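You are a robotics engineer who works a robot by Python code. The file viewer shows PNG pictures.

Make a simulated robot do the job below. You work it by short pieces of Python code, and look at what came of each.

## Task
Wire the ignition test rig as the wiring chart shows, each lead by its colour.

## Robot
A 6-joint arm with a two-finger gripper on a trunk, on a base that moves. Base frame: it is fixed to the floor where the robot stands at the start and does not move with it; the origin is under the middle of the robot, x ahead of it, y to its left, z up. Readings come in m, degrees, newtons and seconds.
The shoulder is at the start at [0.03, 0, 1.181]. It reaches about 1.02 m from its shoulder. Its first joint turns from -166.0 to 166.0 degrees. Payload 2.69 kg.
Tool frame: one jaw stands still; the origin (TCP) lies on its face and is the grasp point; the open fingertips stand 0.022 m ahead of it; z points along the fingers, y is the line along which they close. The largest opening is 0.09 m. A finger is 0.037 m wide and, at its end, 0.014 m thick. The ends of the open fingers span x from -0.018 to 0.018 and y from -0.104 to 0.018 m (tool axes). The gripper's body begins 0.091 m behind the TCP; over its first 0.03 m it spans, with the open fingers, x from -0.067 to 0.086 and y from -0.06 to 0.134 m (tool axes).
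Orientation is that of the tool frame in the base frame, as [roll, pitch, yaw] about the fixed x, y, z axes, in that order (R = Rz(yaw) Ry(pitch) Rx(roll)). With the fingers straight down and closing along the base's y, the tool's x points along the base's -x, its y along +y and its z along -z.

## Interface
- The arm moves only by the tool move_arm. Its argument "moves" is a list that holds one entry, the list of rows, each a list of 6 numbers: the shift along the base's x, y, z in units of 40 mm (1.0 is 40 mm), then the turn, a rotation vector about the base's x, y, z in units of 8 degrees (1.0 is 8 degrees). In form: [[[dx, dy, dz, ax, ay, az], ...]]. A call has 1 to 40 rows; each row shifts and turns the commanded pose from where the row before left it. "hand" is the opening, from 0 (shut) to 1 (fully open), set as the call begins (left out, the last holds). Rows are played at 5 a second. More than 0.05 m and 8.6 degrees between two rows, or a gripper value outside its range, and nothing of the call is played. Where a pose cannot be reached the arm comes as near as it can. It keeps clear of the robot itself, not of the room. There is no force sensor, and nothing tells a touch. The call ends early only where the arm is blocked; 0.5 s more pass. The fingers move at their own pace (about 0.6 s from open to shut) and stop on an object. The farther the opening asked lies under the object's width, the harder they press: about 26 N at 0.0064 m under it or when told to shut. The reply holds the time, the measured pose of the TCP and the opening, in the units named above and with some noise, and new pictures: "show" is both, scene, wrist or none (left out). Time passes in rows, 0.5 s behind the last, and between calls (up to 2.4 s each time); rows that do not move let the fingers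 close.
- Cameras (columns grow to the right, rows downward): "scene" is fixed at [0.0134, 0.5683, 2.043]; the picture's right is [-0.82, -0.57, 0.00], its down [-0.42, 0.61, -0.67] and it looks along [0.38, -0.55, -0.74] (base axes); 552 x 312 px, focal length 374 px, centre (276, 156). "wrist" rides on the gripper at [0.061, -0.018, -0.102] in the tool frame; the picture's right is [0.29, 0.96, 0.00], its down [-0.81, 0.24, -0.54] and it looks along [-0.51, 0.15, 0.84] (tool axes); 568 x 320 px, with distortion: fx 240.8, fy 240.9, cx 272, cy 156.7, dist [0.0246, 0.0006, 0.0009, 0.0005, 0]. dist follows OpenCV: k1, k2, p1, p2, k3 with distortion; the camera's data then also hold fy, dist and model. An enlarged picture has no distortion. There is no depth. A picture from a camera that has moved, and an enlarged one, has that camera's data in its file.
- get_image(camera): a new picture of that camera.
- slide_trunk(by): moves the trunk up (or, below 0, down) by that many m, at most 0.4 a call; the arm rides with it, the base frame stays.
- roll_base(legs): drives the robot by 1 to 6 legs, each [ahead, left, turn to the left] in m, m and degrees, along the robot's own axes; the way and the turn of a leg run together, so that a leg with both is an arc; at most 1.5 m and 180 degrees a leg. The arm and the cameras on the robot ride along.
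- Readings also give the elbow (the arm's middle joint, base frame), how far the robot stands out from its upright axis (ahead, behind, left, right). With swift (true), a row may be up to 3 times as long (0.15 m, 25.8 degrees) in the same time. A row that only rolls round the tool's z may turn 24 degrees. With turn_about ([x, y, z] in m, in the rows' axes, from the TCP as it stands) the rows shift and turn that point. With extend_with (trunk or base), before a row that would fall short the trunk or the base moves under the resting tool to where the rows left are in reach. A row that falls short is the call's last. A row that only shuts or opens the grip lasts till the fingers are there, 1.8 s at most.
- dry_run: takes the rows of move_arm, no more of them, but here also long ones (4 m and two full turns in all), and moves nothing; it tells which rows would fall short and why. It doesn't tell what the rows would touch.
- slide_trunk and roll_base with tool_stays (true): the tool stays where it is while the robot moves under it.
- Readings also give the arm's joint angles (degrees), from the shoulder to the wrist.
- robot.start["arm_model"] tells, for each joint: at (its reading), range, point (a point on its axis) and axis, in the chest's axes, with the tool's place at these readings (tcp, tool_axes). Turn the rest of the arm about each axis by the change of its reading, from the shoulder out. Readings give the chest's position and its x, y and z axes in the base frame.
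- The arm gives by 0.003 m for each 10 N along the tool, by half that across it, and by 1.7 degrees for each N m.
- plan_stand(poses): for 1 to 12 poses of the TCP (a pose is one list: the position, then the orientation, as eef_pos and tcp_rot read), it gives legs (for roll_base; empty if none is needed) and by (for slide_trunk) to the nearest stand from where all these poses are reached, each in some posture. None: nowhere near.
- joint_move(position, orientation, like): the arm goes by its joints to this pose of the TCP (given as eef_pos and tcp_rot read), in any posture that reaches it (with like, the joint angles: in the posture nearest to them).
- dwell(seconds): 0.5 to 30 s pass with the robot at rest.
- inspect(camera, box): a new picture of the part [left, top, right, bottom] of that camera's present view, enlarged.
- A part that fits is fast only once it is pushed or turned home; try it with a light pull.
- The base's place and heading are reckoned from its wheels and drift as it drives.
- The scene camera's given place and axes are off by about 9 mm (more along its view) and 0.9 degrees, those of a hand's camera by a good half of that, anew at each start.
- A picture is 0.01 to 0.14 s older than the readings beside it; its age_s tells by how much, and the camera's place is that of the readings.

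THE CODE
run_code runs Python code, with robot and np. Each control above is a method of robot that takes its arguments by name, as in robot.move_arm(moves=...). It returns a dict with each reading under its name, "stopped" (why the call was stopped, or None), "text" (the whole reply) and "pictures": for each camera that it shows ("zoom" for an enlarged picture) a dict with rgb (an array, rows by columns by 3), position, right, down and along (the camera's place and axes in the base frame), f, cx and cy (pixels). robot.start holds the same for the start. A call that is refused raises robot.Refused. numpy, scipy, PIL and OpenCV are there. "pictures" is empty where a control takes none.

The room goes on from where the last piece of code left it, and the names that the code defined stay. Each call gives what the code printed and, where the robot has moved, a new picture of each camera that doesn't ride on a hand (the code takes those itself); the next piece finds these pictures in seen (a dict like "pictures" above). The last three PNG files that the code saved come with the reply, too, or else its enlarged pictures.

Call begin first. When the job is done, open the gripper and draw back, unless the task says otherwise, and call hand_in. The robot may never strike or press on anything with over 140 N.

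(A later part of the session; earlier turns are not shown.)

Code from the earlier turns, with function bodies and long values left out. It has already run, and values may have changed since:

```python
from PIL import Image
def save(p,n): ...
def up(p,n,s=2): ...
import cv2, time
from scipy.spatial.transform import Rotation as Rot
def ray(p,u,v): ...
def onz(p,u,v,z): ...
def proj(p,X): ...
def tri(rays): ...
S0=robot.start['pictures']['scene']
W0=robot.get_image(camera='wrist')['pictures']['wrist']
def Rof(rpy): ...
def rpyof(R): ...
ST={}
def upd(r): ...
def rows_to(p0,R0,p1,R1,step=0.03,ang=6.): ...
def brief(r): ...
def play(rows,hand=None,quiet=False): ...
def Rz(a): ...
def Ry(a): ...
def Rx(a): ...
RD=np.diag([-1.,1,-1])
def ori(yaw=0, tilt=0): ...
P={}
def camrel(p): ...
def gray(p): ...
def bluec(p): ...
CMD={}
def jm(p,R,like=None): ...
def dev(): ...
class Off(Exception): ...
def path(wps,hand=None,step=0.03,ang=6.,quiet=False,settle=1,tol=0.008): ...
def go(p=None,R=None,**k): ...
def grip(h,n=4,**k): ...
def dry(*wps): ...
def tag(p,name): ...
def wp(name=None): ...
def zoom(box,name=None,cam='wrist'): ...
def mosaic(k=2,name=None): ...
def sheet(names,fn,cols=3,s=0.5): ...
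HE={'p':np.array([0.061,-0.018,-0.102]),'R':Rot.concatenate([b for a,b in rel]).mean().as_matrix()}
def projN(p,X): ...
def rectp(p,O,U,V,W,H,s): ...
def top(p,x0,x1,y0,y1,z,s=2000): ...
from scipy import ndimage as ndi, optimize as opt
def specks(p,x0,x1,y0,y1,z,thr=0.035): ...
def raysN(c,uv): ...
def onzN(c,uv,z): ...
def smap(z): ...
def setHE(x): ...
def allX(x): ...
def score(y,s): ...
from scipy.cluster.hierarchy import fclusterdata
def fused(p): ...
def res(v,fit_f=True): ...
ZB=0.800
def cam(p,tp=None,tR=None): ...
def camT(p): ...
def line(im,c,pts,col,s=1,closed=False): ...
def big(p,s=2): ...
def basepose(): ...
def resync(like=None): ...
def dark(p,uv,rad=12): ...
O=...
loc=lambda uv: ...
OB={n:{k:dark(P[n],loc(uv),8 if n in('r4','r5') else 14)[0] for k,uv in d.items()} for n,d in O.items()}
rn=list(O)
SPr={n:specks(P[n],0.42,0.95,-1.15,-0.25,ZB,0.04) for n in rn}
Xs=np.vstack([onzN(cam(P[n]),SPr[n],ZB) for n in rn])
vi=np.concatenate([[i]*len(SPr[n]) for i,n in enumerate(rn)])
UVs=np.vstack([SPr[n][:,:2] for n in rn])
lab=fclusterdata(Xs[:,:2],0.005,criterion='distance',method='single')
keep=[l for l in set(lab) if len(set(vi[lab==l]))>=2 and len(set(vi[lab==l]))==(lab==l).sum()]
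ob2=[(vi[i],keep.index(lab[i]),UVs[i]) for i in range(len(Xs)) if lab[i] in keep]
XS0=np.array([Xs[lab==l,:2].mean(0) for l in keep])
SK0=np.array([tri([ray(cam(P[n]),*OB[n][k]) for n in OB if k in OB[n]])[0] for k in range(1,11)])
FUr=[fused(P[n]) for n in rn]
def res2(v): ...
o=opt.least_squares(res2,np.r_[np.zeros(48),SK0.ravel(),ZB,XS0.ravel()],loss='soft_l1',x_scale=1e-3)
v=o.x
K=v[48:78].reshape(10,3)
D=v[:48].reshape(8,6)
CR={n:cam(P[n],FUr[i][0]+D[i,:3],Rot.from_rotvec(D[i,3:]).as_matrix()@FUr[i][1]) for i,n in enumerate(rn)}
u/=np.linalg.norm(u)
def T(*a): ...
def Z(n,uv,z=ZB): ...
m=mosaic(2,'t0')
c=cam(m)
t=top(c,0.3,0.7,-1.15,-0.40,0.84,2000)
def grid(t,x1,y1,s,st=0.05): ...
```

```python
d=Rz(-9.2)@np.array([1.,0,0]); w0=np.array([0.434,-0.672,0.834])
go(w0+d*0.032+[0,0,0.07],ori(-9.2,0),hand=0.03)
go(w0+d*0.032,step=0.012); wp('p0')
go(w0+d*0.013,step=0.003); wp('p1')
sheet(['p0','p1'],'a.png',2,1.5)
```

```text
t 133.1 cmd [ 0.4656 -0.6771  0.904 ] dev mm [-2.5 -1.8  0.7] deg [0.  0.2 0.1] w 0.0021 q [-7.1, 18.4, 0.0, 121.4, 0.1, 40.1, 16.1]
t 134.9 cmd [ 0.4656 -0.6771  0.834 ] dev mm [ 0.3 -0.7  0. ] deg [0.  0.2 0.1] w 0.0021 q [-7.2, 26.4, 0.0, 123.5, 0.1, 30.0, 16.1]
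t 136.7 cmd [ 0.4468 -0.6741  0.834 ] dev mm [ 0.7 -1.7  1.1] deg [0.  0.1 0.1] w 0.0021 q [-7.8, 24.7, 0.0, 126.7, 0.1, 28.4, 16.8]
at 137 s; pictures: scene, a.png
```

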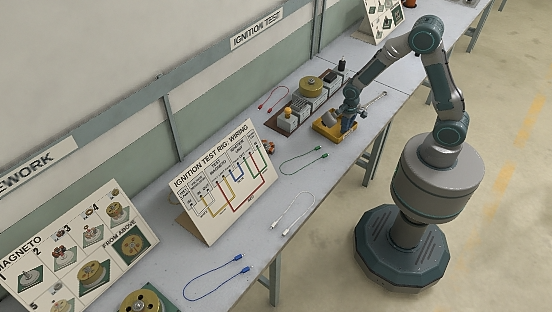

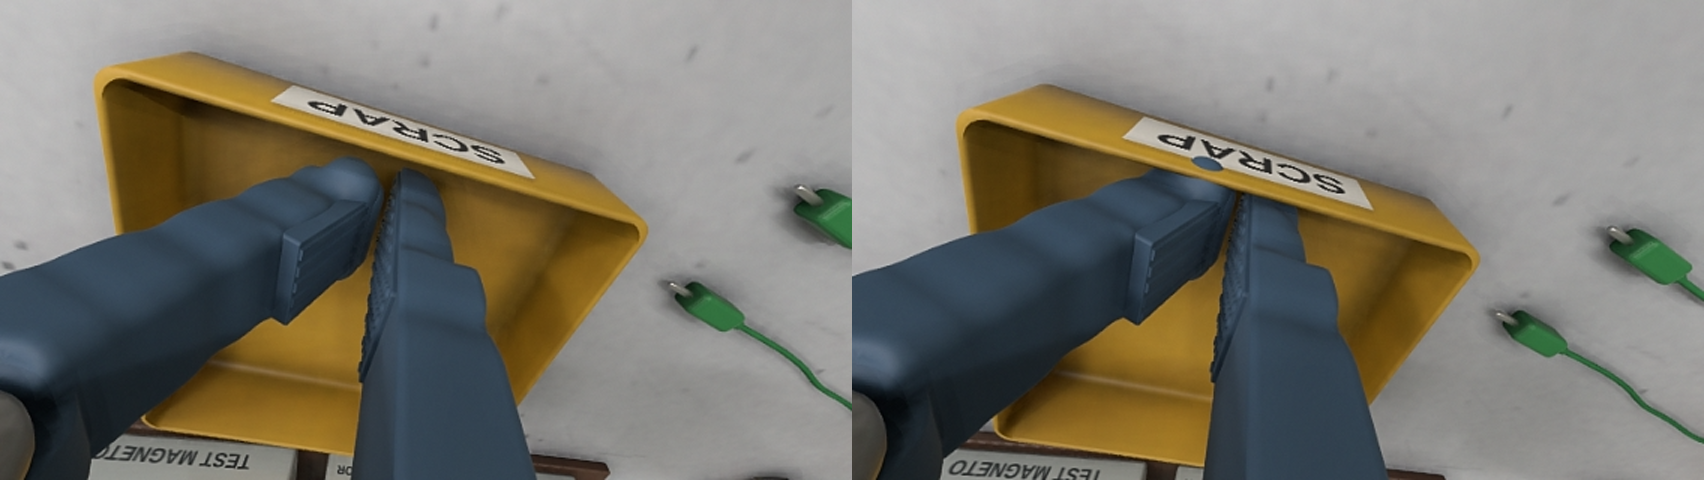

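```python
for n,a,b in (('p0',(96,75),(647,232)),('p1',(958-852,117),(1478-852,261))):
    c=cam(P[n]); print(n,onz(c,a[0]/1.5,a[1]/1.5,0.84),onz(c,b[0]/1.5,b[1]/1.5,0.84))
up(zoom([180,70,330,160]),'a.png',2)
S=robot.get_image(camera='scene')['pictures']['scene']
up(zoom([300,90,392,142],cam='scene'),'b.png',2)
```

```text
p0 [ 0.4266 -0.749   0.84  ] [ 0.4505 -0.5971  0.84  ]
p1 [ 0.4176 -0.7472  0.84  ] [ 0.4429 -0.5954  0.84  ]
at 137 s; pictures: a.png, b.png
```

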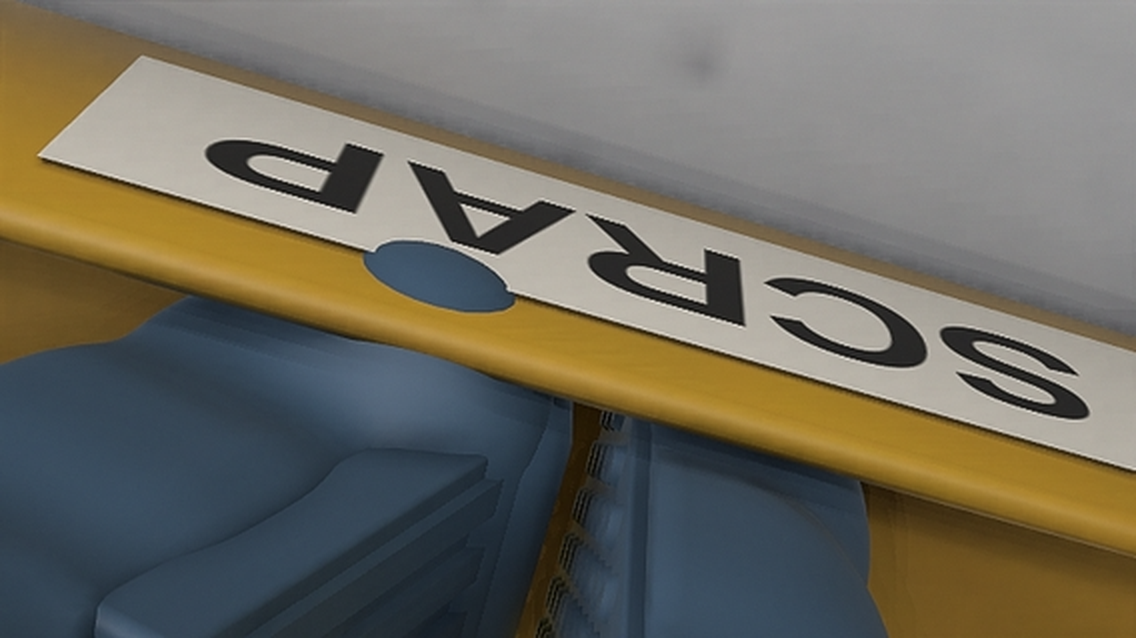

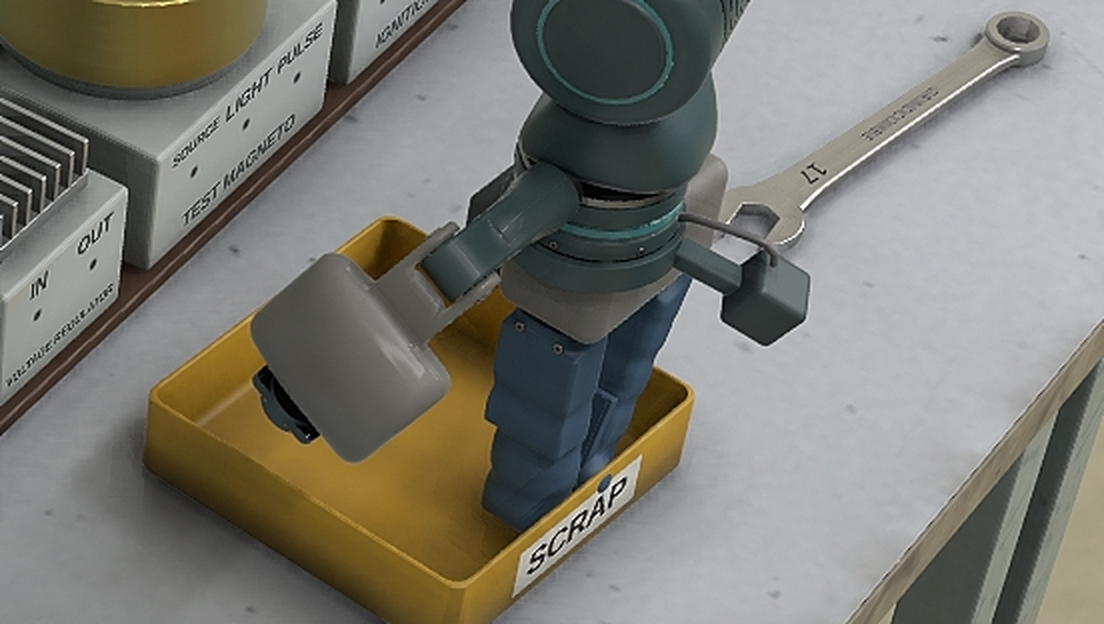

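```python
go(w0+d*0.003,step=0.003); go(w0+d*0.015,step=0.006); go(w0+d*0.015+[0,0,0.10],step=0.02)
go([0.50,-0.62,1.0],ori(0,-10),hand=1,settle=4); m=mosaic(2,'t1')
Image.fromarray(grid(top(cam(m),0.35,0.7,-0.9,-0.40,0.84,2000),0.7,-0.40,2000)).save('a.png')
```

```text
t 137.8 cmd [ 0.437  -0.6725  0.834 ] dev mm [-0.3 -1.2  1. ] deg [0.  0.2 0.1] w 0.0021 q [-8.2, 23.8, 0.0, 128.4, 0.1, 27.7, 17.1]
t 138.5 cmd [ 0.4488 -0.6744  0.834 ] dev mm [ 0.3 -2.3  0.1] deg [ 0.1  0.2 -0. ] w 0.0021 q [-7.6, 24.8, 0.0, 126.4, 0.2, 28.8, 16.5]
t 140.0 cmd [ 0.4488 -0.6744  0.934 ] dev mm [-0.4 -1.9  1.7] deg [0.1 0.1 0.1] w 0.0021 q [-7.7, 13.4, 0.0, 122.7, 0.1, 43.8, 16.6]
t 141.8 cmd [ 0.5  -0.62  1.  ] dev mm [ 0.  -1.1  0.3] deg [-0.1 -0.2 -0.1] w 0.0898 q [-12.5, 20.5, 0.0, 100.8, 2.1, 68.1, 11.5]
at 142 s; pictures: scene, a.png
```

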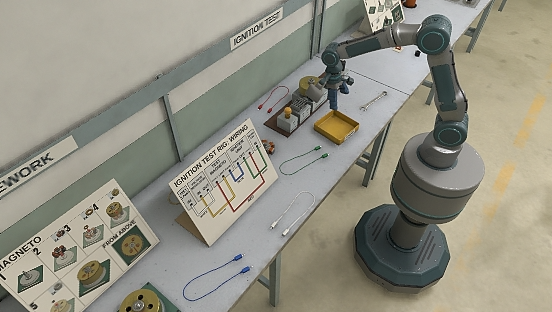

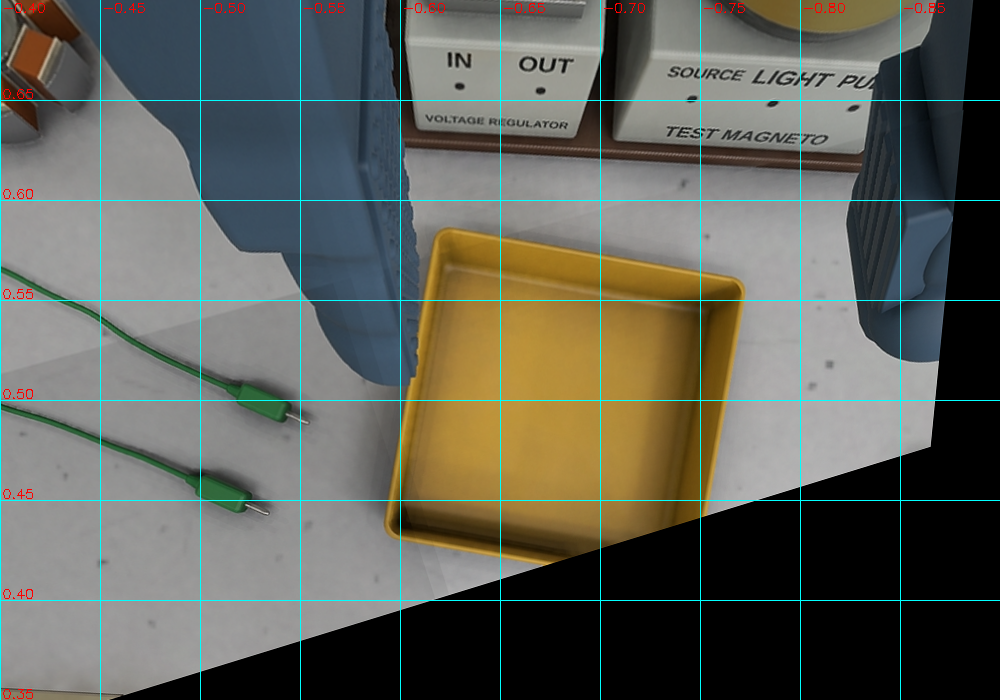

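```python
SPW=v[79:].reshape(-1,2).copy()
u=K[8]-K[0];u[2]=0;u/=np.linalg.norm(u); HW=np.degrees(np.arctan2(u[1],u[0]))+90; print(HW)
SU=np.array([0,0.075,0.115,0.19,0.23,0.27,0.34,0.38,0.42,0.495])
o1=(K[:9]-SU[:9,None]*u).mean(0); KW=o1+SU[:,None]*u; print((K-KW)*1e3)
go([0.42,-0.73,1.18],ori(0,0))
def drive(dx,dy,dh=0):
    r=upd(robot.roll_base(legs=[[float(dx),float(dy),float(dh)]])); print(r['robot x, y, heading'],r['stopped'],r['eef_pos'],r['tcp_rot'])
    if r['stopped']: print(r['text'])
    jm(ST['p'].round(3),Rof(np.round(r['tcp_rot'],0)),like=r['joint angles']); return r
drive(0,0.73)
T0=np.array([0.42,0.15,1.28]); vv=np.array(S0['position'])-T0; vv/=np.linalg.norm(vv)
for sg in (1,-1):
    yv=sg*vv; zv=np.array([0.8,0.3,-0.5]); zv-=yv*(zv@yv); zv/=np.linalg.norm(zv); R=np.c_[np.cross(yv,zv),yv,zv]; print(sg,zv); dry((T0,R))
```

```text
-3.15702693744322
[[-0.0238 -0.3135  0.0015]
 [ 0.0195 -0.2019 -0.009 ]
 [-0.0097 -0.1231 -0.0158]
 [ 0.0154 -0.0327 -0.0334]
 [ 0.0163  0.0359 -0.0295]
 [-0.0947  0.1173 -0.0012]
 [-0.0234  0.066   0.2015]
 [ 0.0917  0.1728 -0.1247]
 [ 0.0088  0.2792  0.0105]
 [-1.0355  2.923   1.8953]]
t 144.1 cmd [ 0.42 -0.73  1.18] dev mm [ 1.4 -2.5  0.3] deg [ 0.2  0.2 -0.1] w 0.0898 q [0.0, -3.6, 0.0, 102.7, 0.2, 81.0, -0.1]
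[-0.0018, -0.0223, -0.2] None [0.4225, -0.0215, 1.1816] [179.9, -0.2, 180.0]
t 149.2 p [0.4231, -0.022, 1.1827] rpy [179.8, -0.3, 180.0] w 0.0898 q [-0.1, -3.5, 0.0, 102.3, 0.2, 81.3, 0.0] stop None
1 [ 0.6941  0.7194 -0.0245]
every row is in reach
-1 [ 0.6941  0.7194 -0.0245]
would fall short: row 10, 11, 12 (row 10: joint 4 at its end (1 is at the shoulder); short by 0.014 m and 13.0 degrees; another posture of the arm reaches the last pose; with extend_with the robot looks for a place from which the rows are in reach)
at 149 s; pictures: scene
```

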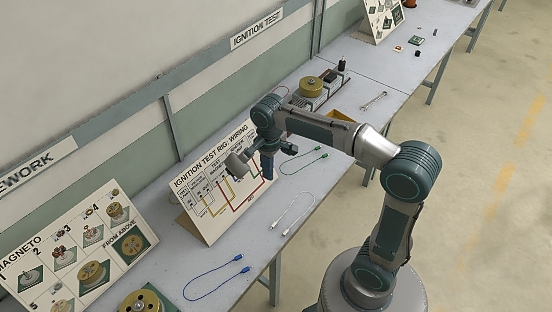

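```python
T0=np.array([0.42,0.22,1.30]); vv=np.array(S0['position'])-(T0+[0,-0.08,0.04]); vv/=np.linalg.norm(vv)
zv=np.array([0.15,0.88,-0.44]); zv-=vv*(zv@vv); zv/=np.linalg.norm(zv)
def handview(name,ax):
    c=proj(S0,CMD['p']-0.09*zv); z=zoom([c[0]-110,c[1]-62,c[0]+110,c[1]+62],cam='scene',name=name)
    U=CMD['R'][:,ax]; V=CMD['R'][:,2]
    t=rectp(z,CMD['p']-0.2*U-0.27*V,U,V,800,640,2000)
    for k in range(0,800,40): cv2.line(t,(k,0),(k,640),(0,255,255) if k!=400 else (255,0,0),1); cv2.putText(t,'%d'%(k/2-200),(k+1,10),0,0.35,(255,0,0))
    for k in range(20,640,40): cv2.line(t,(0,k),(800,k),(0,255,255) if k!=540 else (255,0,0),1); cv2.putText(t,'%d'%(k/2-270),(1,k-1),0,0.35,(255,0,0))
    return t
x=-vv; jm(T0,np.c_[x,np.cross(zv,x),zv]); grip(0.16); t1=handview('h1',1)
yv=-vv; R=np.c_[np.cross(yv,zv),yv,zv]; jm(T0,R); t2=handview('h2',0)
sheet([t1,t2],'a.png',2,1)
```

```text
t 152.1 p [0.4203, 0.2197, 1.2999] rpy [-134.3, 49.7, -46.5] w 0.0898 q [-5.5, -8.6, 0.0, 109.3, 65.1, 71.6, -124.3] stop None
t 153.7 cmd [0.42 0.22 1.3 ] dev mm [ 0.6  0.  -0.3] deg [-0.1  0.2  0.1] w 0.0144 q [-5.5, -8.5, 0.0, 109.3, 65.2, 71.7, -124.1]
t 159.3 p [0.42, 0.2196, 1.2997] rpy [-120.3, -27.4, 5.1] w 0.0144 q [-5.5, -8.7, 0.0, 109.5, 65.4, 71.5, 145.9] stop None
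at 159 s; pictures: scene, a.png
```

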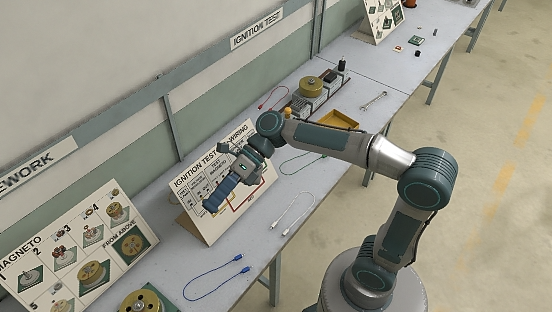

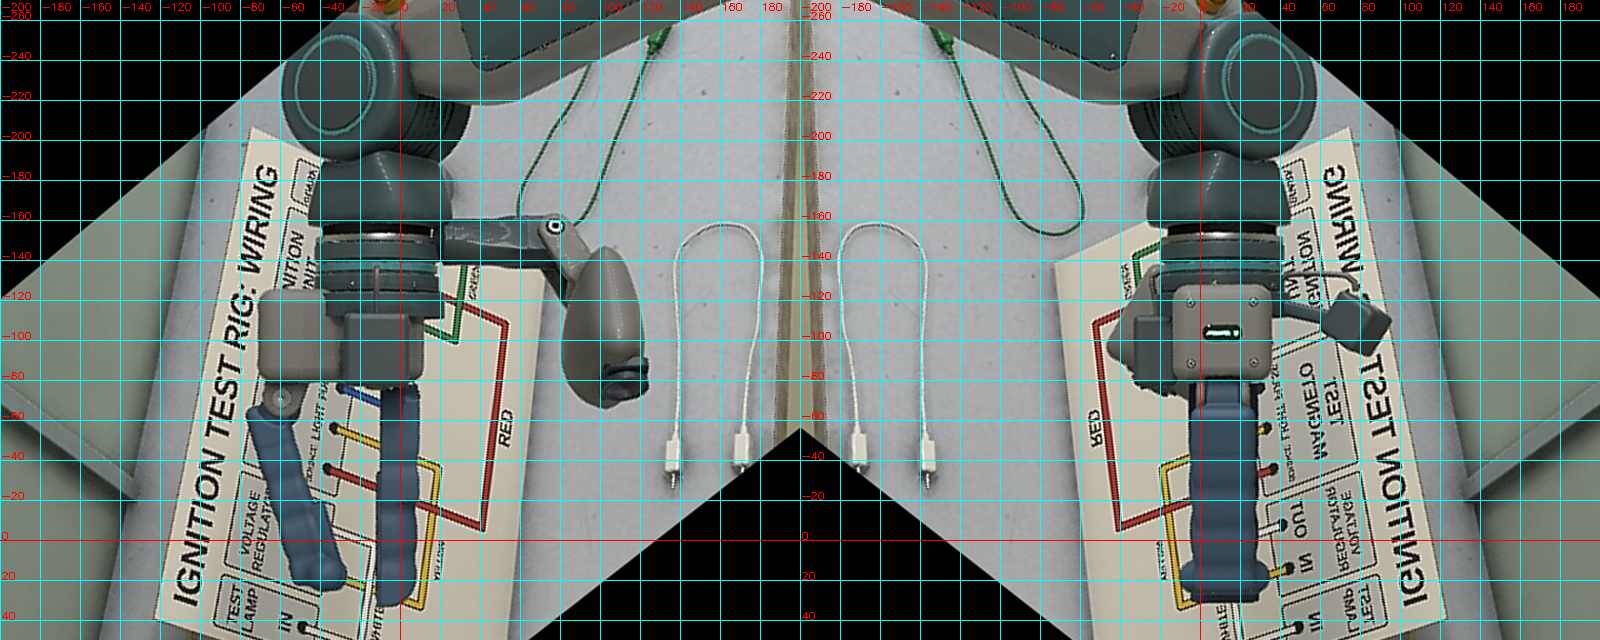

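```python
jm([0.42,0.12,1.25],ori(-60,0),like=[-15,0,0,100,0,80,75])
go([0.42,0.115,1.0],ori(-115,0))
# plug model: frame a = axis towards pin, b = left, c = up ; origin = middle of body
PL=dict(L=0.028,W=0.014,H=0.014,r=0.002,pin=0.014,pr=0.0018)
def sph(n=260):
    i=np.arange(n)+0.5; ph=np.arccos(1-2*i/n); th=np.pi*(1+5**0.5)*i
    return np.c_[np.cos(th)*np.sin(ph),np.sin(th)*np.sin(ph),np.cos(ph)]
SPH=sph()
def bodypts(M=PL):
    h=np.array([M['L'],M['W'],M['H']])/2-M['r']
    return np.sign(SPH)*h+SPH*M['r']
def pinpts(M=PL):
    t=np.linspace(0,2*np.pi,36,endpoint=False); o=[]
    for a,r in ((M['L']/2,M['pr']),(M['L']/2+M['pin']-0.002,M['pr']),(M['L']/2+M['pin'],M['pr']*0.5)):
        o.append(np.c_[np.full(36,a),r*np.cos(t),r*np.sin(t)])
    return np.vstack(o)
def drawplug(im,c,X,R,s=1,col=(255,255,0)):
    for pts in (bodypts(),pinpts()):
        W=X+pts@R.T; uv=projN(c,W); h=cv2.convexHull(uv.astype(np.float32),returnPoints=False)[:,0]
        line(im,c,W[h],col,s,True)
def wzoom(X,half=48,name=None,tool=False):
    "enlarged wrist picture round a point"
    c=dict(W0); Rc=(np.eye(3) if tool else CMD['R'])@HE['R']
    c.update(position=HE['p'] if tool else CMD['p']+CMD['R']@HE['p'],right=Rc[:,0],down=Rc[:,1],along=Rc[:,2])
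    u,v=projN(c,np.array(X,float)); hv=half*320/568
    u=np.clip(u,half,568-half); v=np.clip(v,hv,320-hv)
    return zoom([u-half,v-hv,u+half,v+hv],name)
def hoverpose(X,yaw,h=0.05,back=0.0):
    R=ori(yaw,0); return np.array(X)-R@np.array([-0.0075-back,-0.007-0.008,0.015])+[0,0,h],R
Xb=np.array([0.413,0.137-0.0,0.807])
p,R=hoverpose(Xb,-115,0.05); go(p,R,hand=0.45,settle=4)
z=wzoom(Xb,100,'b0'); c=cam(z); im=big(z); drawplug(im,c,Xb,Rz(-115),2); Image.fromarray(im).save('a.png')
```

```text
t 161.4 p [0.4214, 0.122, 1.2495] rpy [-179.8, -0.2, 120.1] w 0.0144 q [-20.2, 0.2, 0.0, 88.0, 0.1, 91.9, 80.0] stop None
t 164.0 cmd [0.42  0.115 1.   ] dev mm [-0.4  1.7  0.3] deg [0.1 0.  0. ] w 0.0144 q [-19.9, 6.8, 0.0, 119.8, 0.0, 53.2, 134.8]
t 166.1 cmd [0.4298 0.1375 0.872 ] dev mm [0.  0.2 0.7] deg [ 0.   0.1 -0.1] w 0.0402 q [-22.1, 21.0, 0.0, 124.2, 0.0, 34.7, 137.0]
at 166 s; pictures: scene, a.png
```

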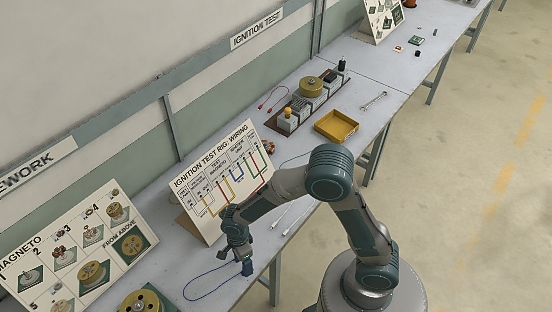

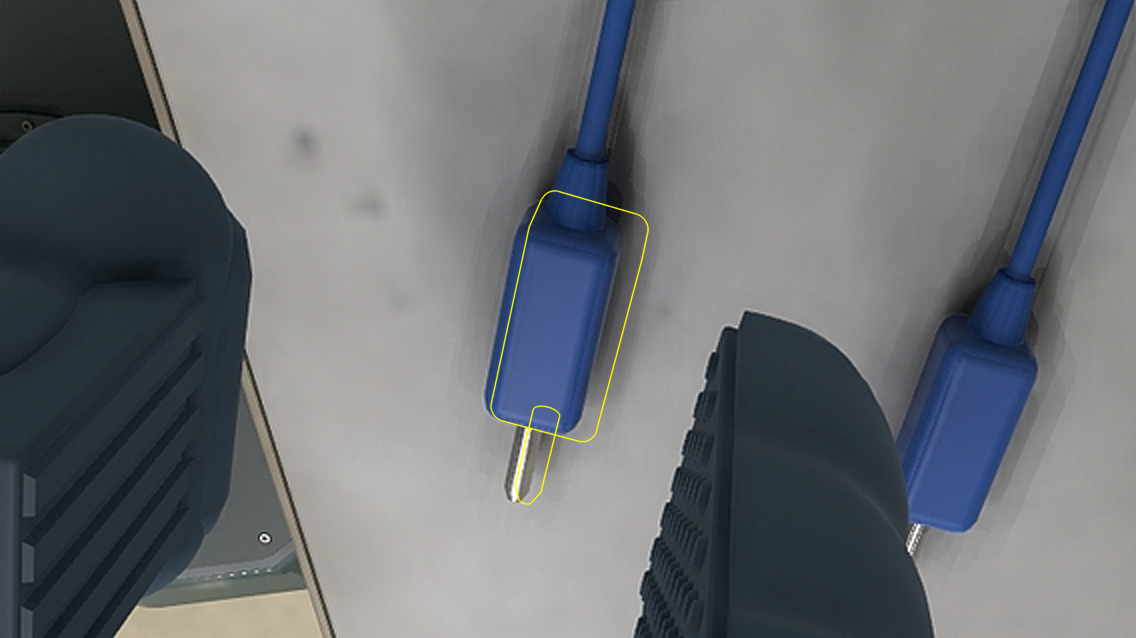

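```python
def feat(rgb,kind):
    a=cv2.GaussianBlur(rgb.astype(np.float32),(0,0),0.6)
    if kind=='lum': return a/60.
    s=a.sum(2,keepdims=True)+15
    ch=a/s
    return np.concatenate([ch*12, np.log(s)*(1.5 if kind=='white' else 0.3)],2)
def contour(c,X,R,M,part,ds=3.):
    "silhouette samples: index pairs, weights, normals"
    pts=bodypts(M) if part=='body' else pinpts(M)
    uv=projN(c,X+pts@R.T); h=cv2.convexHull(uv.astype(np.float32),returnPoints=False)[:,0]; cen=uv[h].mean(0)
    H=uv[h]; E=np.roll(H,-1,0)-H; ln=np.linalg.norm(E,axis=1); cum=np.r_[0,np.cumsum(ln)]
    s=np.arange(0,cum[-1],ds); k=np.searchsorted(cum,s,side='right')-1; t=(s-cum[k])/ln[k]
    i,j=h[k],h[(k+1)%len(h)]; n=np.c_[E[k,1],-E[k,0]]/ln[k,None]; q=uv[i]*(1-t[:,None])+uv[j]*t[:,None]
    n*=np.sign(((q-cen)*n).sum(1))[:,None]
    return i,j,t,n,q
def inhull(uv,q,m=0):
    h=cv2.convexHull(uv.astype(np.float32)); return np.array([cv2.pointPolygonTest(h,(float(a),float(b)),True)>-m for a,b in q])
def bootpts(M):
    t=np.linspace(0,2*np.pi,16,endpoint=False)
    return np.vstack([np.c_[np.full(16,a),r*np.cos(t),r*np.sin(t)] for a,r in ((-M['L']/2,0.0042),(-M['L']/2-0.012,0.003))])
def edges(c,X,R,M,kind,rng):
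    out=[]; H,W=c['rgb'].shape[:2]
    ub=projN(c,X+bodypts(M)@R.T); up_=projN(c,X+pinpts(M)@R.T); uo=projN(c,X+bootpts(M)@R.T)
    for part in ('body','pin'):
        key='F'+(kind if part=='body' else 'lum')
        if key not in c: c[key]=feat(c['rgb'],key[1:])
        F=c[key]; i,j,t,n,q=contour(c,X,R,M,part,3. if part=='body' else 2.)
        ok=(q[:,0]>rng+2)&(q[:,0]<W-rng-3)&(q[:,1]>rng+2)&(q[:,1]<H-rng-3)
        if part=='body': ok&=~inhull(uo,q,3)&~inhull(up_,q,2)
        else: ok&=~inhull(ub,q,3)
        if 'bad' in c and ok.any(): ok&=~c['bad'][np.clip(q[:,1],0,H-1).astype(int),np.clip(q[:,0],0,W-1).astype(int)]
        i,j,t,n,q=i[ok],j[ok],t[ok],n[ok],q[ok]
        if len(i)==0: continue
        r=rng if part=='body' else min(rng,max(2,0.6*M['pr']*c['f']/((X-c['position'])@c['along'])))
        s=np.arange(-r-1,r+1.01,0.25); S=(q[:,None]+n[:,None]*s[None,:,None]).astype(np.float32)
        V=np.stack([ndi.map_coordinates(F[...,k],[S[...,1],S[...,0]],order=1,mode='nearest') for k in range(F.shape[2])],-1)
        G=np.linalg.norm(V[:,8:]-V[:,:-8],axis=2); s2=s[4:-4]
        if part=='pin': G=np.minimum(G,1.2)*(1+0.1*s2/r)+0.02*G
        G=ndi.gaussian_filter1d(G,2,axis=1)
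        k=np.argmax(G*np.exp(-0.5*(s2/(1.5*r))**2),1); g=G[np.arange(len(k)),k]
        good=(g>0.15)&(k>0)&(k<len(s2)-1)
        out.append((part,i[good],j[good],t[good],n[good],(q+n*s2[k,None])[good]))
    return out
def eres(c,X,R,M,E,wp_=0.5):
    o=[]
    for part,i,j,t,n,e in E:
        pts=bodypts(M) if part=='body' else pinpts(M)
        uv=projN(c,X+pts@R.T); q=uv[i]*(1-t[:,None])+uv[j]*t[:,None]
        o.append(((q-e)*n).sum(1)*(1 if part=='body' else wp_))
    return np.concatenate(o) if o else np.zeros(0)
def fittable(c,X,yaw,kind,rngs=(14,8,5,3,2),M=None):
    M=M or PL; x=np.r_[X[0]*1e3,X[1]*1e3,yaw]; f=lambda x:(np.array([x[0]/1e3,x[1]/1e3,X[2]]),Rz(x[2]))
    for rng in rngs:
        E=edges(c,*f(x),M,kind,rng); o=opt.least_squares(lambda x:eres(c,*f(x),M,E),x,loss='cauchy',f_scale=max(0.7,rng/4)); x=o.x
    return f(x)[0],x[2],np.median(np.abs(o.fun)),len(o.fun)
M0=dict(PL,W=0.013,H=0.013,L=0.027)
c=cam(P['b0']); r_=fittable(c,np.array([0.411,0.137,0.8065]),-117,'col',M=M0); print(r_)
cs=[c]; xs=[r_[:2]]
for n,X,yw in (('c8',(0.413,0.137),-117),('c8',(0.466,0.113),-116),('c7',(0.466,0.113),-116),('c5',(0.466,0.113),-116),('c6',(0.413,0.137),-117),('c2',(0.413,0.137),-117)):
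    cc=cam(P[n]); r_=fittable(cc,np.r_[X,0.8065],yw,'col',M=M0); print(n,r_); cs.append(cc); xs.append(r_[:2])
keys=['L','W','H','r','pin','pr']
v=np.r_[[M0[k]*1e3 for k in keys],np.concatenate([[X[0]*1e3,X[1]*1e3,y] for X,y in xs])]
def unp(v):
    M=dict(zip(keys,v[:6]/1e3)); return M,[(np.array([a/1e3,b/1e3,ZB+M['H']/2]),Rz(y)) for a,b,y in v[6:].reshape(-1,3)]
for rng in (4,3,2):
    M,ps=unp(v); Es=[edges(cc,*p_,M,'col',rng) for cc,p_ in zip(cs,ps)]
    def f(v):
        M,ps=unp(v); return np.concatenate([eres(cc,*p_,M,E) for cc,p_,E in zip(cs,ps,Es)])
    o=opt.least_squares(f,v,loss='cauchy',f_scale=0.7); v=o.x; print(v[:6],np.median(np.abs(o.fun)))
PL.update(unp(v)[0]); im=big(P['b0']); drawplug(im,c,*unp(v)[1][0],2); Image.fromarray(im).save('a.png')
```

```text
(array([0.4109, 0.1369, 0.8065]), np.float64(-114.49135958873993), np.float64(0.43859720031904625), 119)
c8 (array([0.4152, 0.1354, 0.8065]), np.float64(-113.82995447401704), np.float64(0.5708478160430371), 68)
c8 (array([0.466 , 0.1124, 0.8065]), np.float64(-116.01976209997768), np.float64(0.600792336121037), 65)
c7 (array([0.4668, 0.1119, 0.8065]), np.float64(-115.3822936763747), np.float64(0.7974991834895031), 70)
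c5 (array([0.4658, 0.1127, 0.8065]), np.float64(-116.2047584049835), np.float64(0.7538458007963874), 69)
c6 (array([0.415 , 0.1362, 0.8065]), np.float64(-119.1643136627555), np.float64(0.5349933297282408), 53)
c2 (array([0.4162, 0.1359, 0.8065]), np.float64(-116.04213689039976), np.float64(0.7376599714365468), 59)
[27.341  12.4693 12.2395  2.8935 13.4671  1.5364] 0.2642842683794828
[27.661  12.4515 12.503   3.114  13.1887  1.4882] 0.24958428749871672
[27.7643 12.4397 12.3739  3.1397 13.1317  1.4558] 0.28203735035398825
at 166 s; pictures: a.png
```

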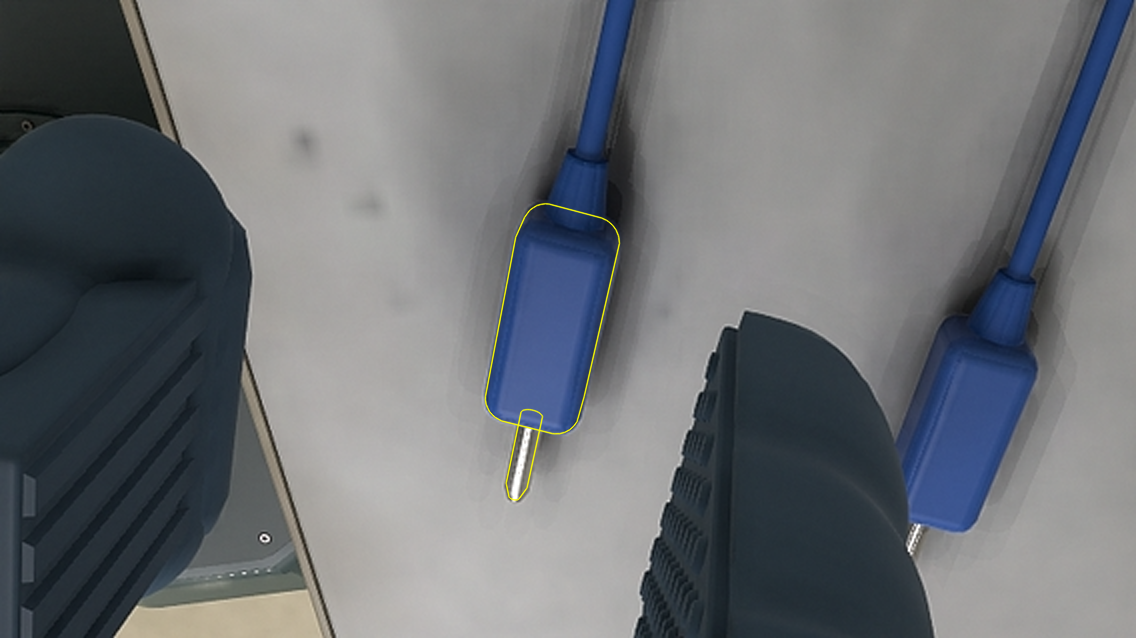

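```python
PL.update(L=0.0277,W=0.0123,H=0.0123,r=0.0028,pin=0.0133,pr=0.0016)
ZP=ZB+0.0061
def grasppose(X,yaw,gap=0.0025,h=0.0,fwd=0.0075,roll=0):
    R=Rz(yaw)@Rx(roll)@RD
    return np.array(X)-R@np.array([-fwd,-0.0061-gap,0.0153])+[0,0,h],R
def look(X,yaw,kind,name=None,half=55,fn='a.png',rngs=(24,14,8,5,3,2)):
    z=wzoom(X,half,name); c=cam(z); X2,y2,med,n=fittable(c,np.array([X[0],X[1],ZP]),yaw,kind,rngs)
    im=big(z); drawplug(im,c,X2,Rz(y2),2)
    if fn: Image.fromarray(im).save(fn)
    Xt=c['fR'].T@(X2-c['fp']); Xc=CMD['p']+CMD['R']@Xt; yc=y2+np.degrees(Rot.from_matrix(CMD['R']@c['fR'].T).as_rotvec()[2])
    print('plug',X2,round(y2,1),'med',round(med,2),n,'in tool mm',(Xt*1e3).round(1))
    return np.array([Xc[0],Xc[1],ZP]),yc
Xb,yb=np.array([0.4109,0.1369,ZP]),-114.5
go(*grasppose(Xb,yb,0.004,0.02),hand=0.3,settle=3)
Xb,yb=look(Xb,yb,'col')
go(*grasppose(Xb,yb,0.003,0.001),step=0.005,settle=3)
Xb2,yb2=look(Xb,yb,'col',fn='b.png')
```

```text
t 167.5 cmd [0.4232 0.1395 0.8414] dev mm [ 0.4 -0.9  1.4] deg [-0.1  0.   0.1] w 0.0272 q [-22.4, 24.1, 0.0, 126.0, -0.1, 29.8, 136.9]
plug [0.4111 0.1382 0.8061] -113.5 med 0.27 183 in tool mm [ -6.2 -11.2  35.8]
t 169.1 cmd [0.4218 0.1418 0.8224] dev mm [ 0.3 -0.7 -0.9] deg [-0.1  0.3  0.1] w 0.0272 q [-22.9, 26.7, 0.0, 126.2, -0.1, 27.1, 136.4]
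plug [0.4106 0.1376 0.8061] -113.7 med 0.26 198 in tool mm [-8.3 -8.9 16.2]
at 169 s; pictures: scene, a.png, b.png
```

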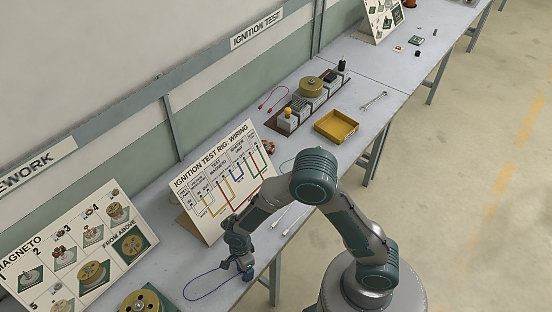

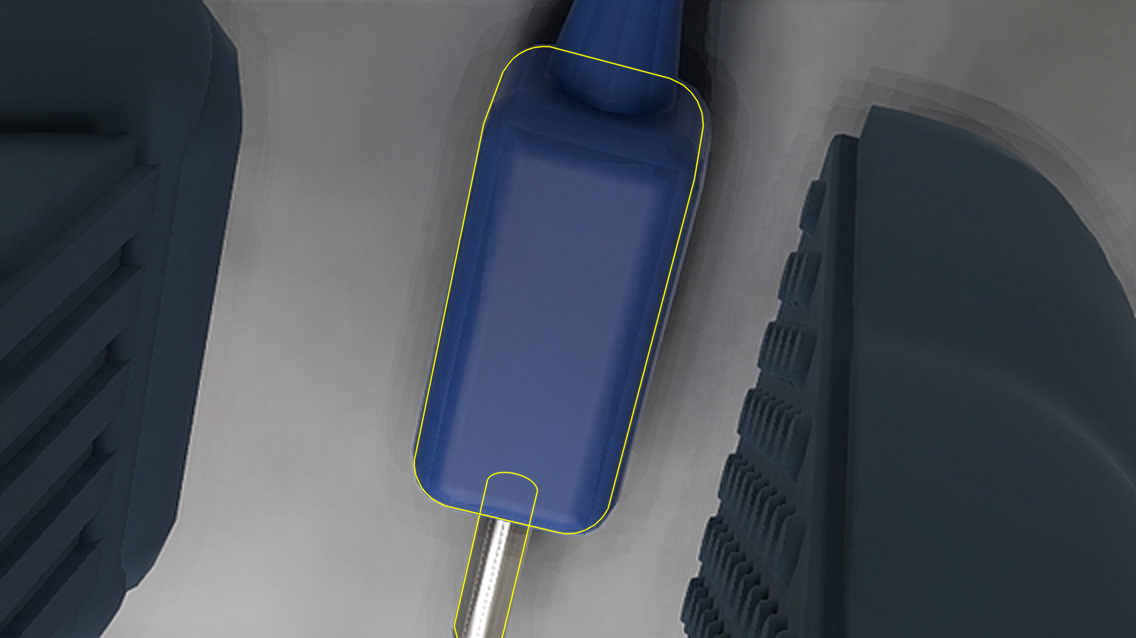

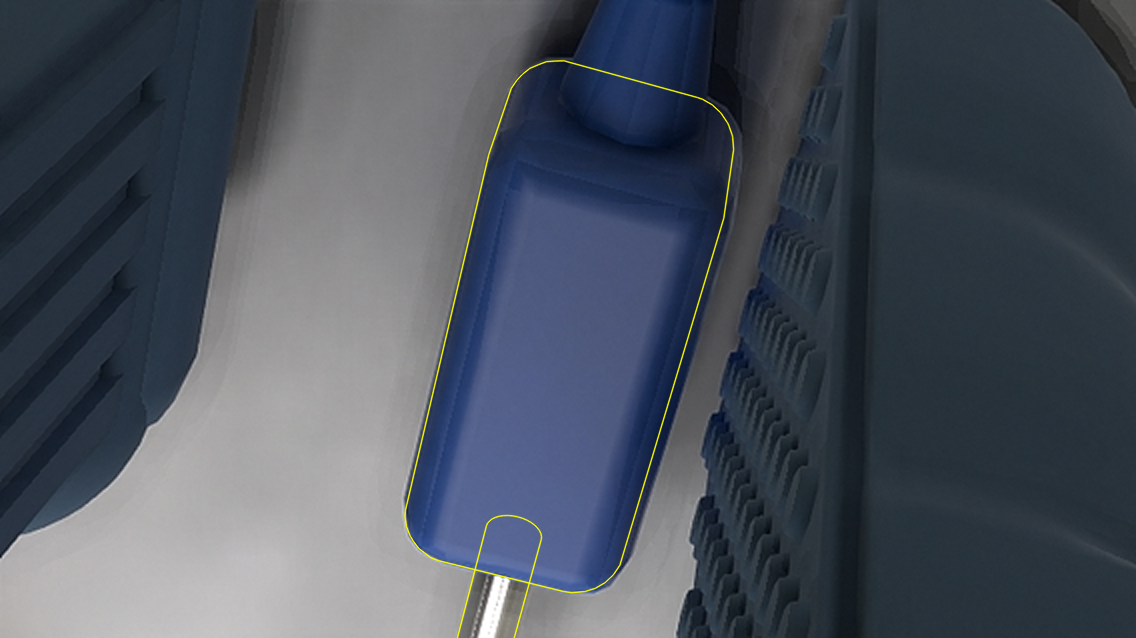

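```python
PL.update(L=0.028,W=0.013,H=0.013,r=0.0026,pin=0.0135,pr=0.00172); ZP=ZB+0.0065
def grasppose(X,yaw,gap=0.0025,h=0.0,fwd=0.0075,roll=0):
    R=Rz(yaw)@Rx(roll)@RD
    return np.array(X)-R@np.array([-fwd,-0.0065-gap,0.0153])+[0,0,h],R
def hand(name=None):
    return zoom([165,105,325,195],name)
Xb2[2]=ZP
go(*grasppose(Xb2,yb2,0.001,0.0),step=0.005,settle=2); hand('g0')
grip(0,6); hand('g1')
go(CMD['p']+[0,0,0.02],step=0.005,settle=2); hand('g2')
sheet(['g0','g1','g2'],'a.png',2,1.5)
```

```text
t 169.7 cmd [0.4202 0.1416 0.8218] dev mm [1.4 0.2 0.2] deg [-0.1  0.2 -0.3] w 0.0272 q [-23.0, 26.6, 0.0, 126.4, -0.3, 27.1, 137.2]
t 171.5 cmd [0.4202 0.1416 0.8218] dev mm [1.3 0.4 0.2] deg [-0.2  0.2 -0.3] w 0.0003 q [-23.0, 26.7, 0.0, 126.3, -0.3, 27.2, 137.2]
t 172.8 cmd [0.4202 0.1416 0.8418] dev mm [ 1.1 -0.1  0.3] deg [-0.2  0.2 -0.3] w 0.0003 q [-23.1, 24.1, 0.0, 126.0, -0.3, 30.0, 137.3]
at 173 s; pictures: scene, a.png
```

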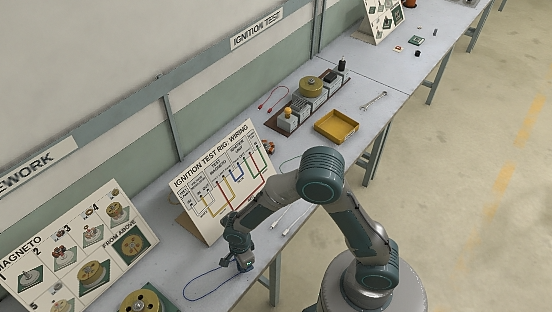

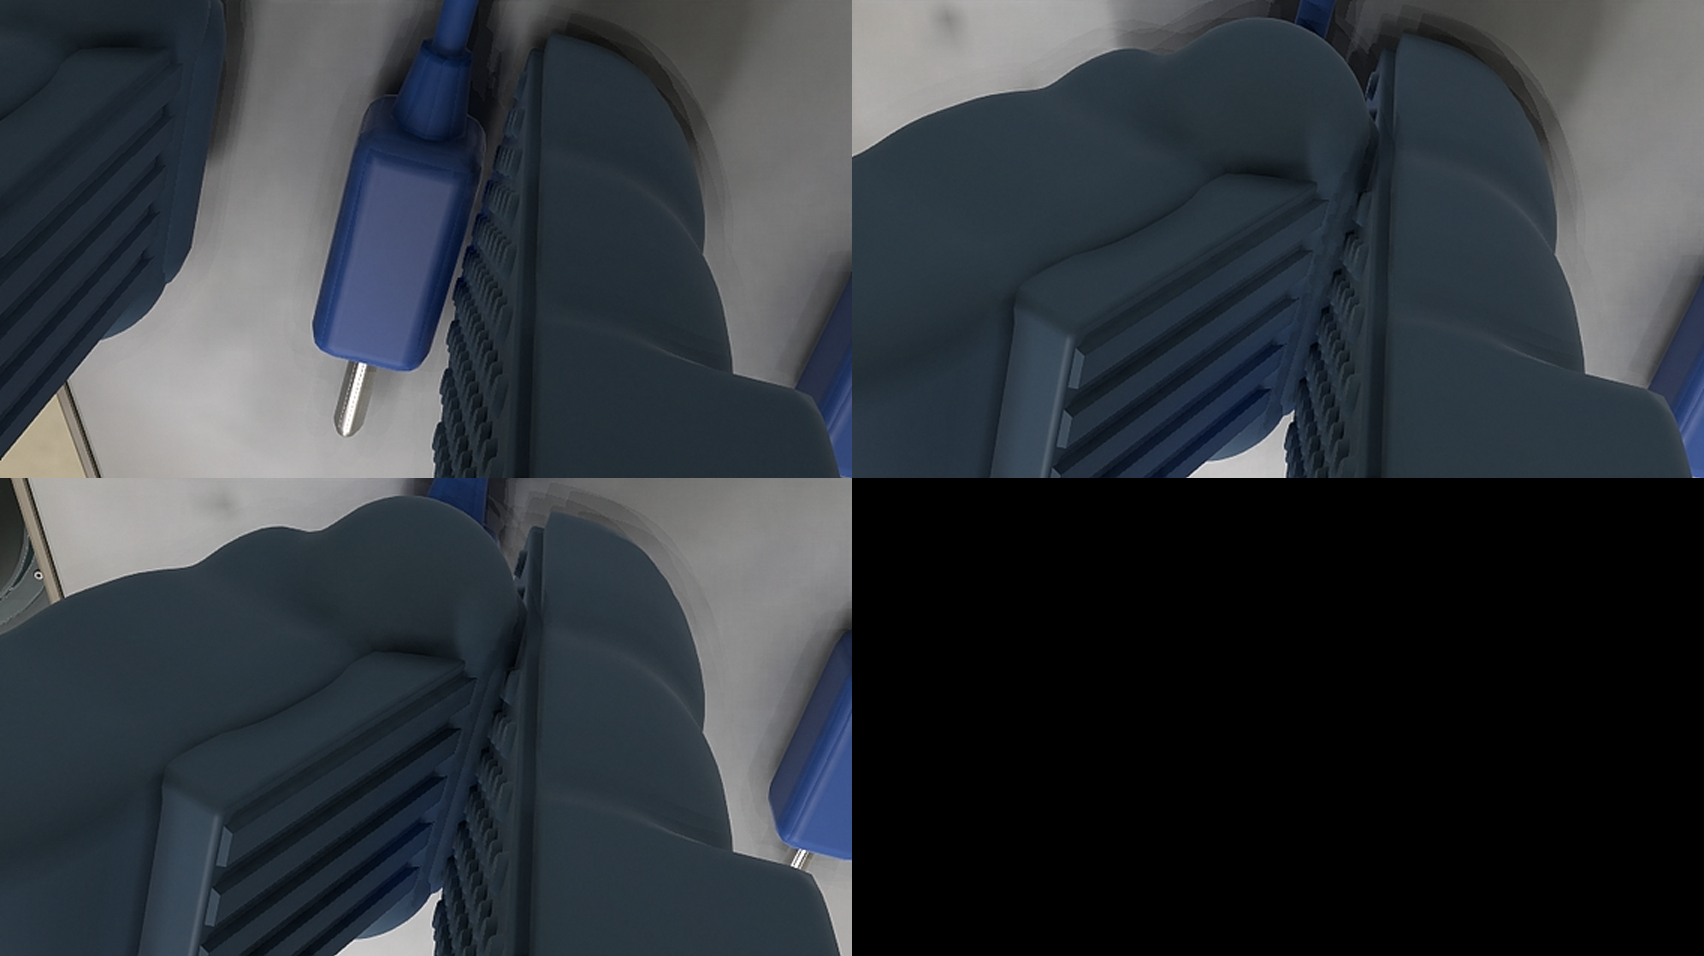

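```python
grip(0.3)
Xb,yb=look(Xb2,yb2,'col',half=70,fn=None); print(Xb-Xb2,yb-yb2)
go(*grasppose(Xb,yb,0.003,0.003),step=0.005,settle=2)
z0=CMD['p'][2]
for k in range(9):
    go(np.r_[CMD['p'][:2],z0-0.001*k],settle=2,quiet=True)
    z=hand('k%d'%k); c=cam(z,CMD['p'],CMD['R']); X2,y2,med,n=fittable(c,Xb,yb,'col',(14,8,5,3,2))
    print(round(CMD['p'][2],4),'read',ST['p'][2],'apparent plug shift along/across mm',(Rz(yb).T@(X2-Xb)*1e3)[:2].round(2),round(med,2),dev()[1].round(1))
go(np.r_[CMD['p'][:2],z0+0.01],settle=2)
sheet(['k0','k3','k6','k8'],'a.png',2,1.5)
```

```text
t 174.2 cmd [0.4202 0.1416 0.8418] dev mm [0.2 1.1 0.3] deg [ 0.1 -0.1 -0.2] w 0.0269 q [-23.0, 23.8, 0.0, 126.3, -0.1, 29.5, 137.1]
plug [0.4112 0.1381 0.8065] -114.1 med 0.39 178 in tool mm [-7.2 -6.6 35.6]
[ 0.0009 -0.0001  0.    ] -0.13322901749346272
t 175.7 cmd [0.423  0.1407 0.8248] dev mm [ 1.1  2.2 -0.6] deg [-0.1  0.1 -0. ] w 0.0269 q [-22.9, 26.4, 0.0, 126.0, -0.2, 27.4, 136.9]
0.8248 read 0.8243 apparent plug shift along/across mm [1.13 0.18] 0.46 [ 0.   0.1 -0. ]
0.8238 read 0.8226 apparent plug shift along/across mm [1.61 0.14] 0.51 [-0.1  0.1 -0. ]
0.8228 read 0.8219 apparent plug shift along/across mm [-0.25 -0.08] 0.4 [ 0.   0.1 -0. ]
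0.8218 read 0.8219 apparent plug shift along/across mm [-0.97  0.  ] 0.34 [ 0.   0.1 -0. ]
0.8208 read 0.823 apparent plug shift along/across mm [-1.02  0.03] 0.28 [ 0.   0.1 -0. ]
0.8198 read 0.823 apparent plug shift along/across mm [-1.73  0.09] 0.28 [-0. -0. -0.]
0.8188 read 0.823 apparent plug shift along/across mm [-0.47  0.09] 0.29 [-0. -0. -0.]
0.8178 read 0.823 apparent plug shift along/across mm [-0.18 -0.63] 0.28 [-0. -0. -0.]
0.8168 read 0.823 apparent plug shift along/across mm [ 0.01 -0.67] 0.3 [-0. -0. -0.]
t 182.8 cmd [0.423  0.1407 0.8348] dev mm [ 0.2  1.4 -0.5] deg [-0. -0. -0.] w 0.0269 q [-23.1, 25.1, 0.0, 126.1, -0.2, 28.6, 137.2]
at 183 s; pictures: scene, a.png
```

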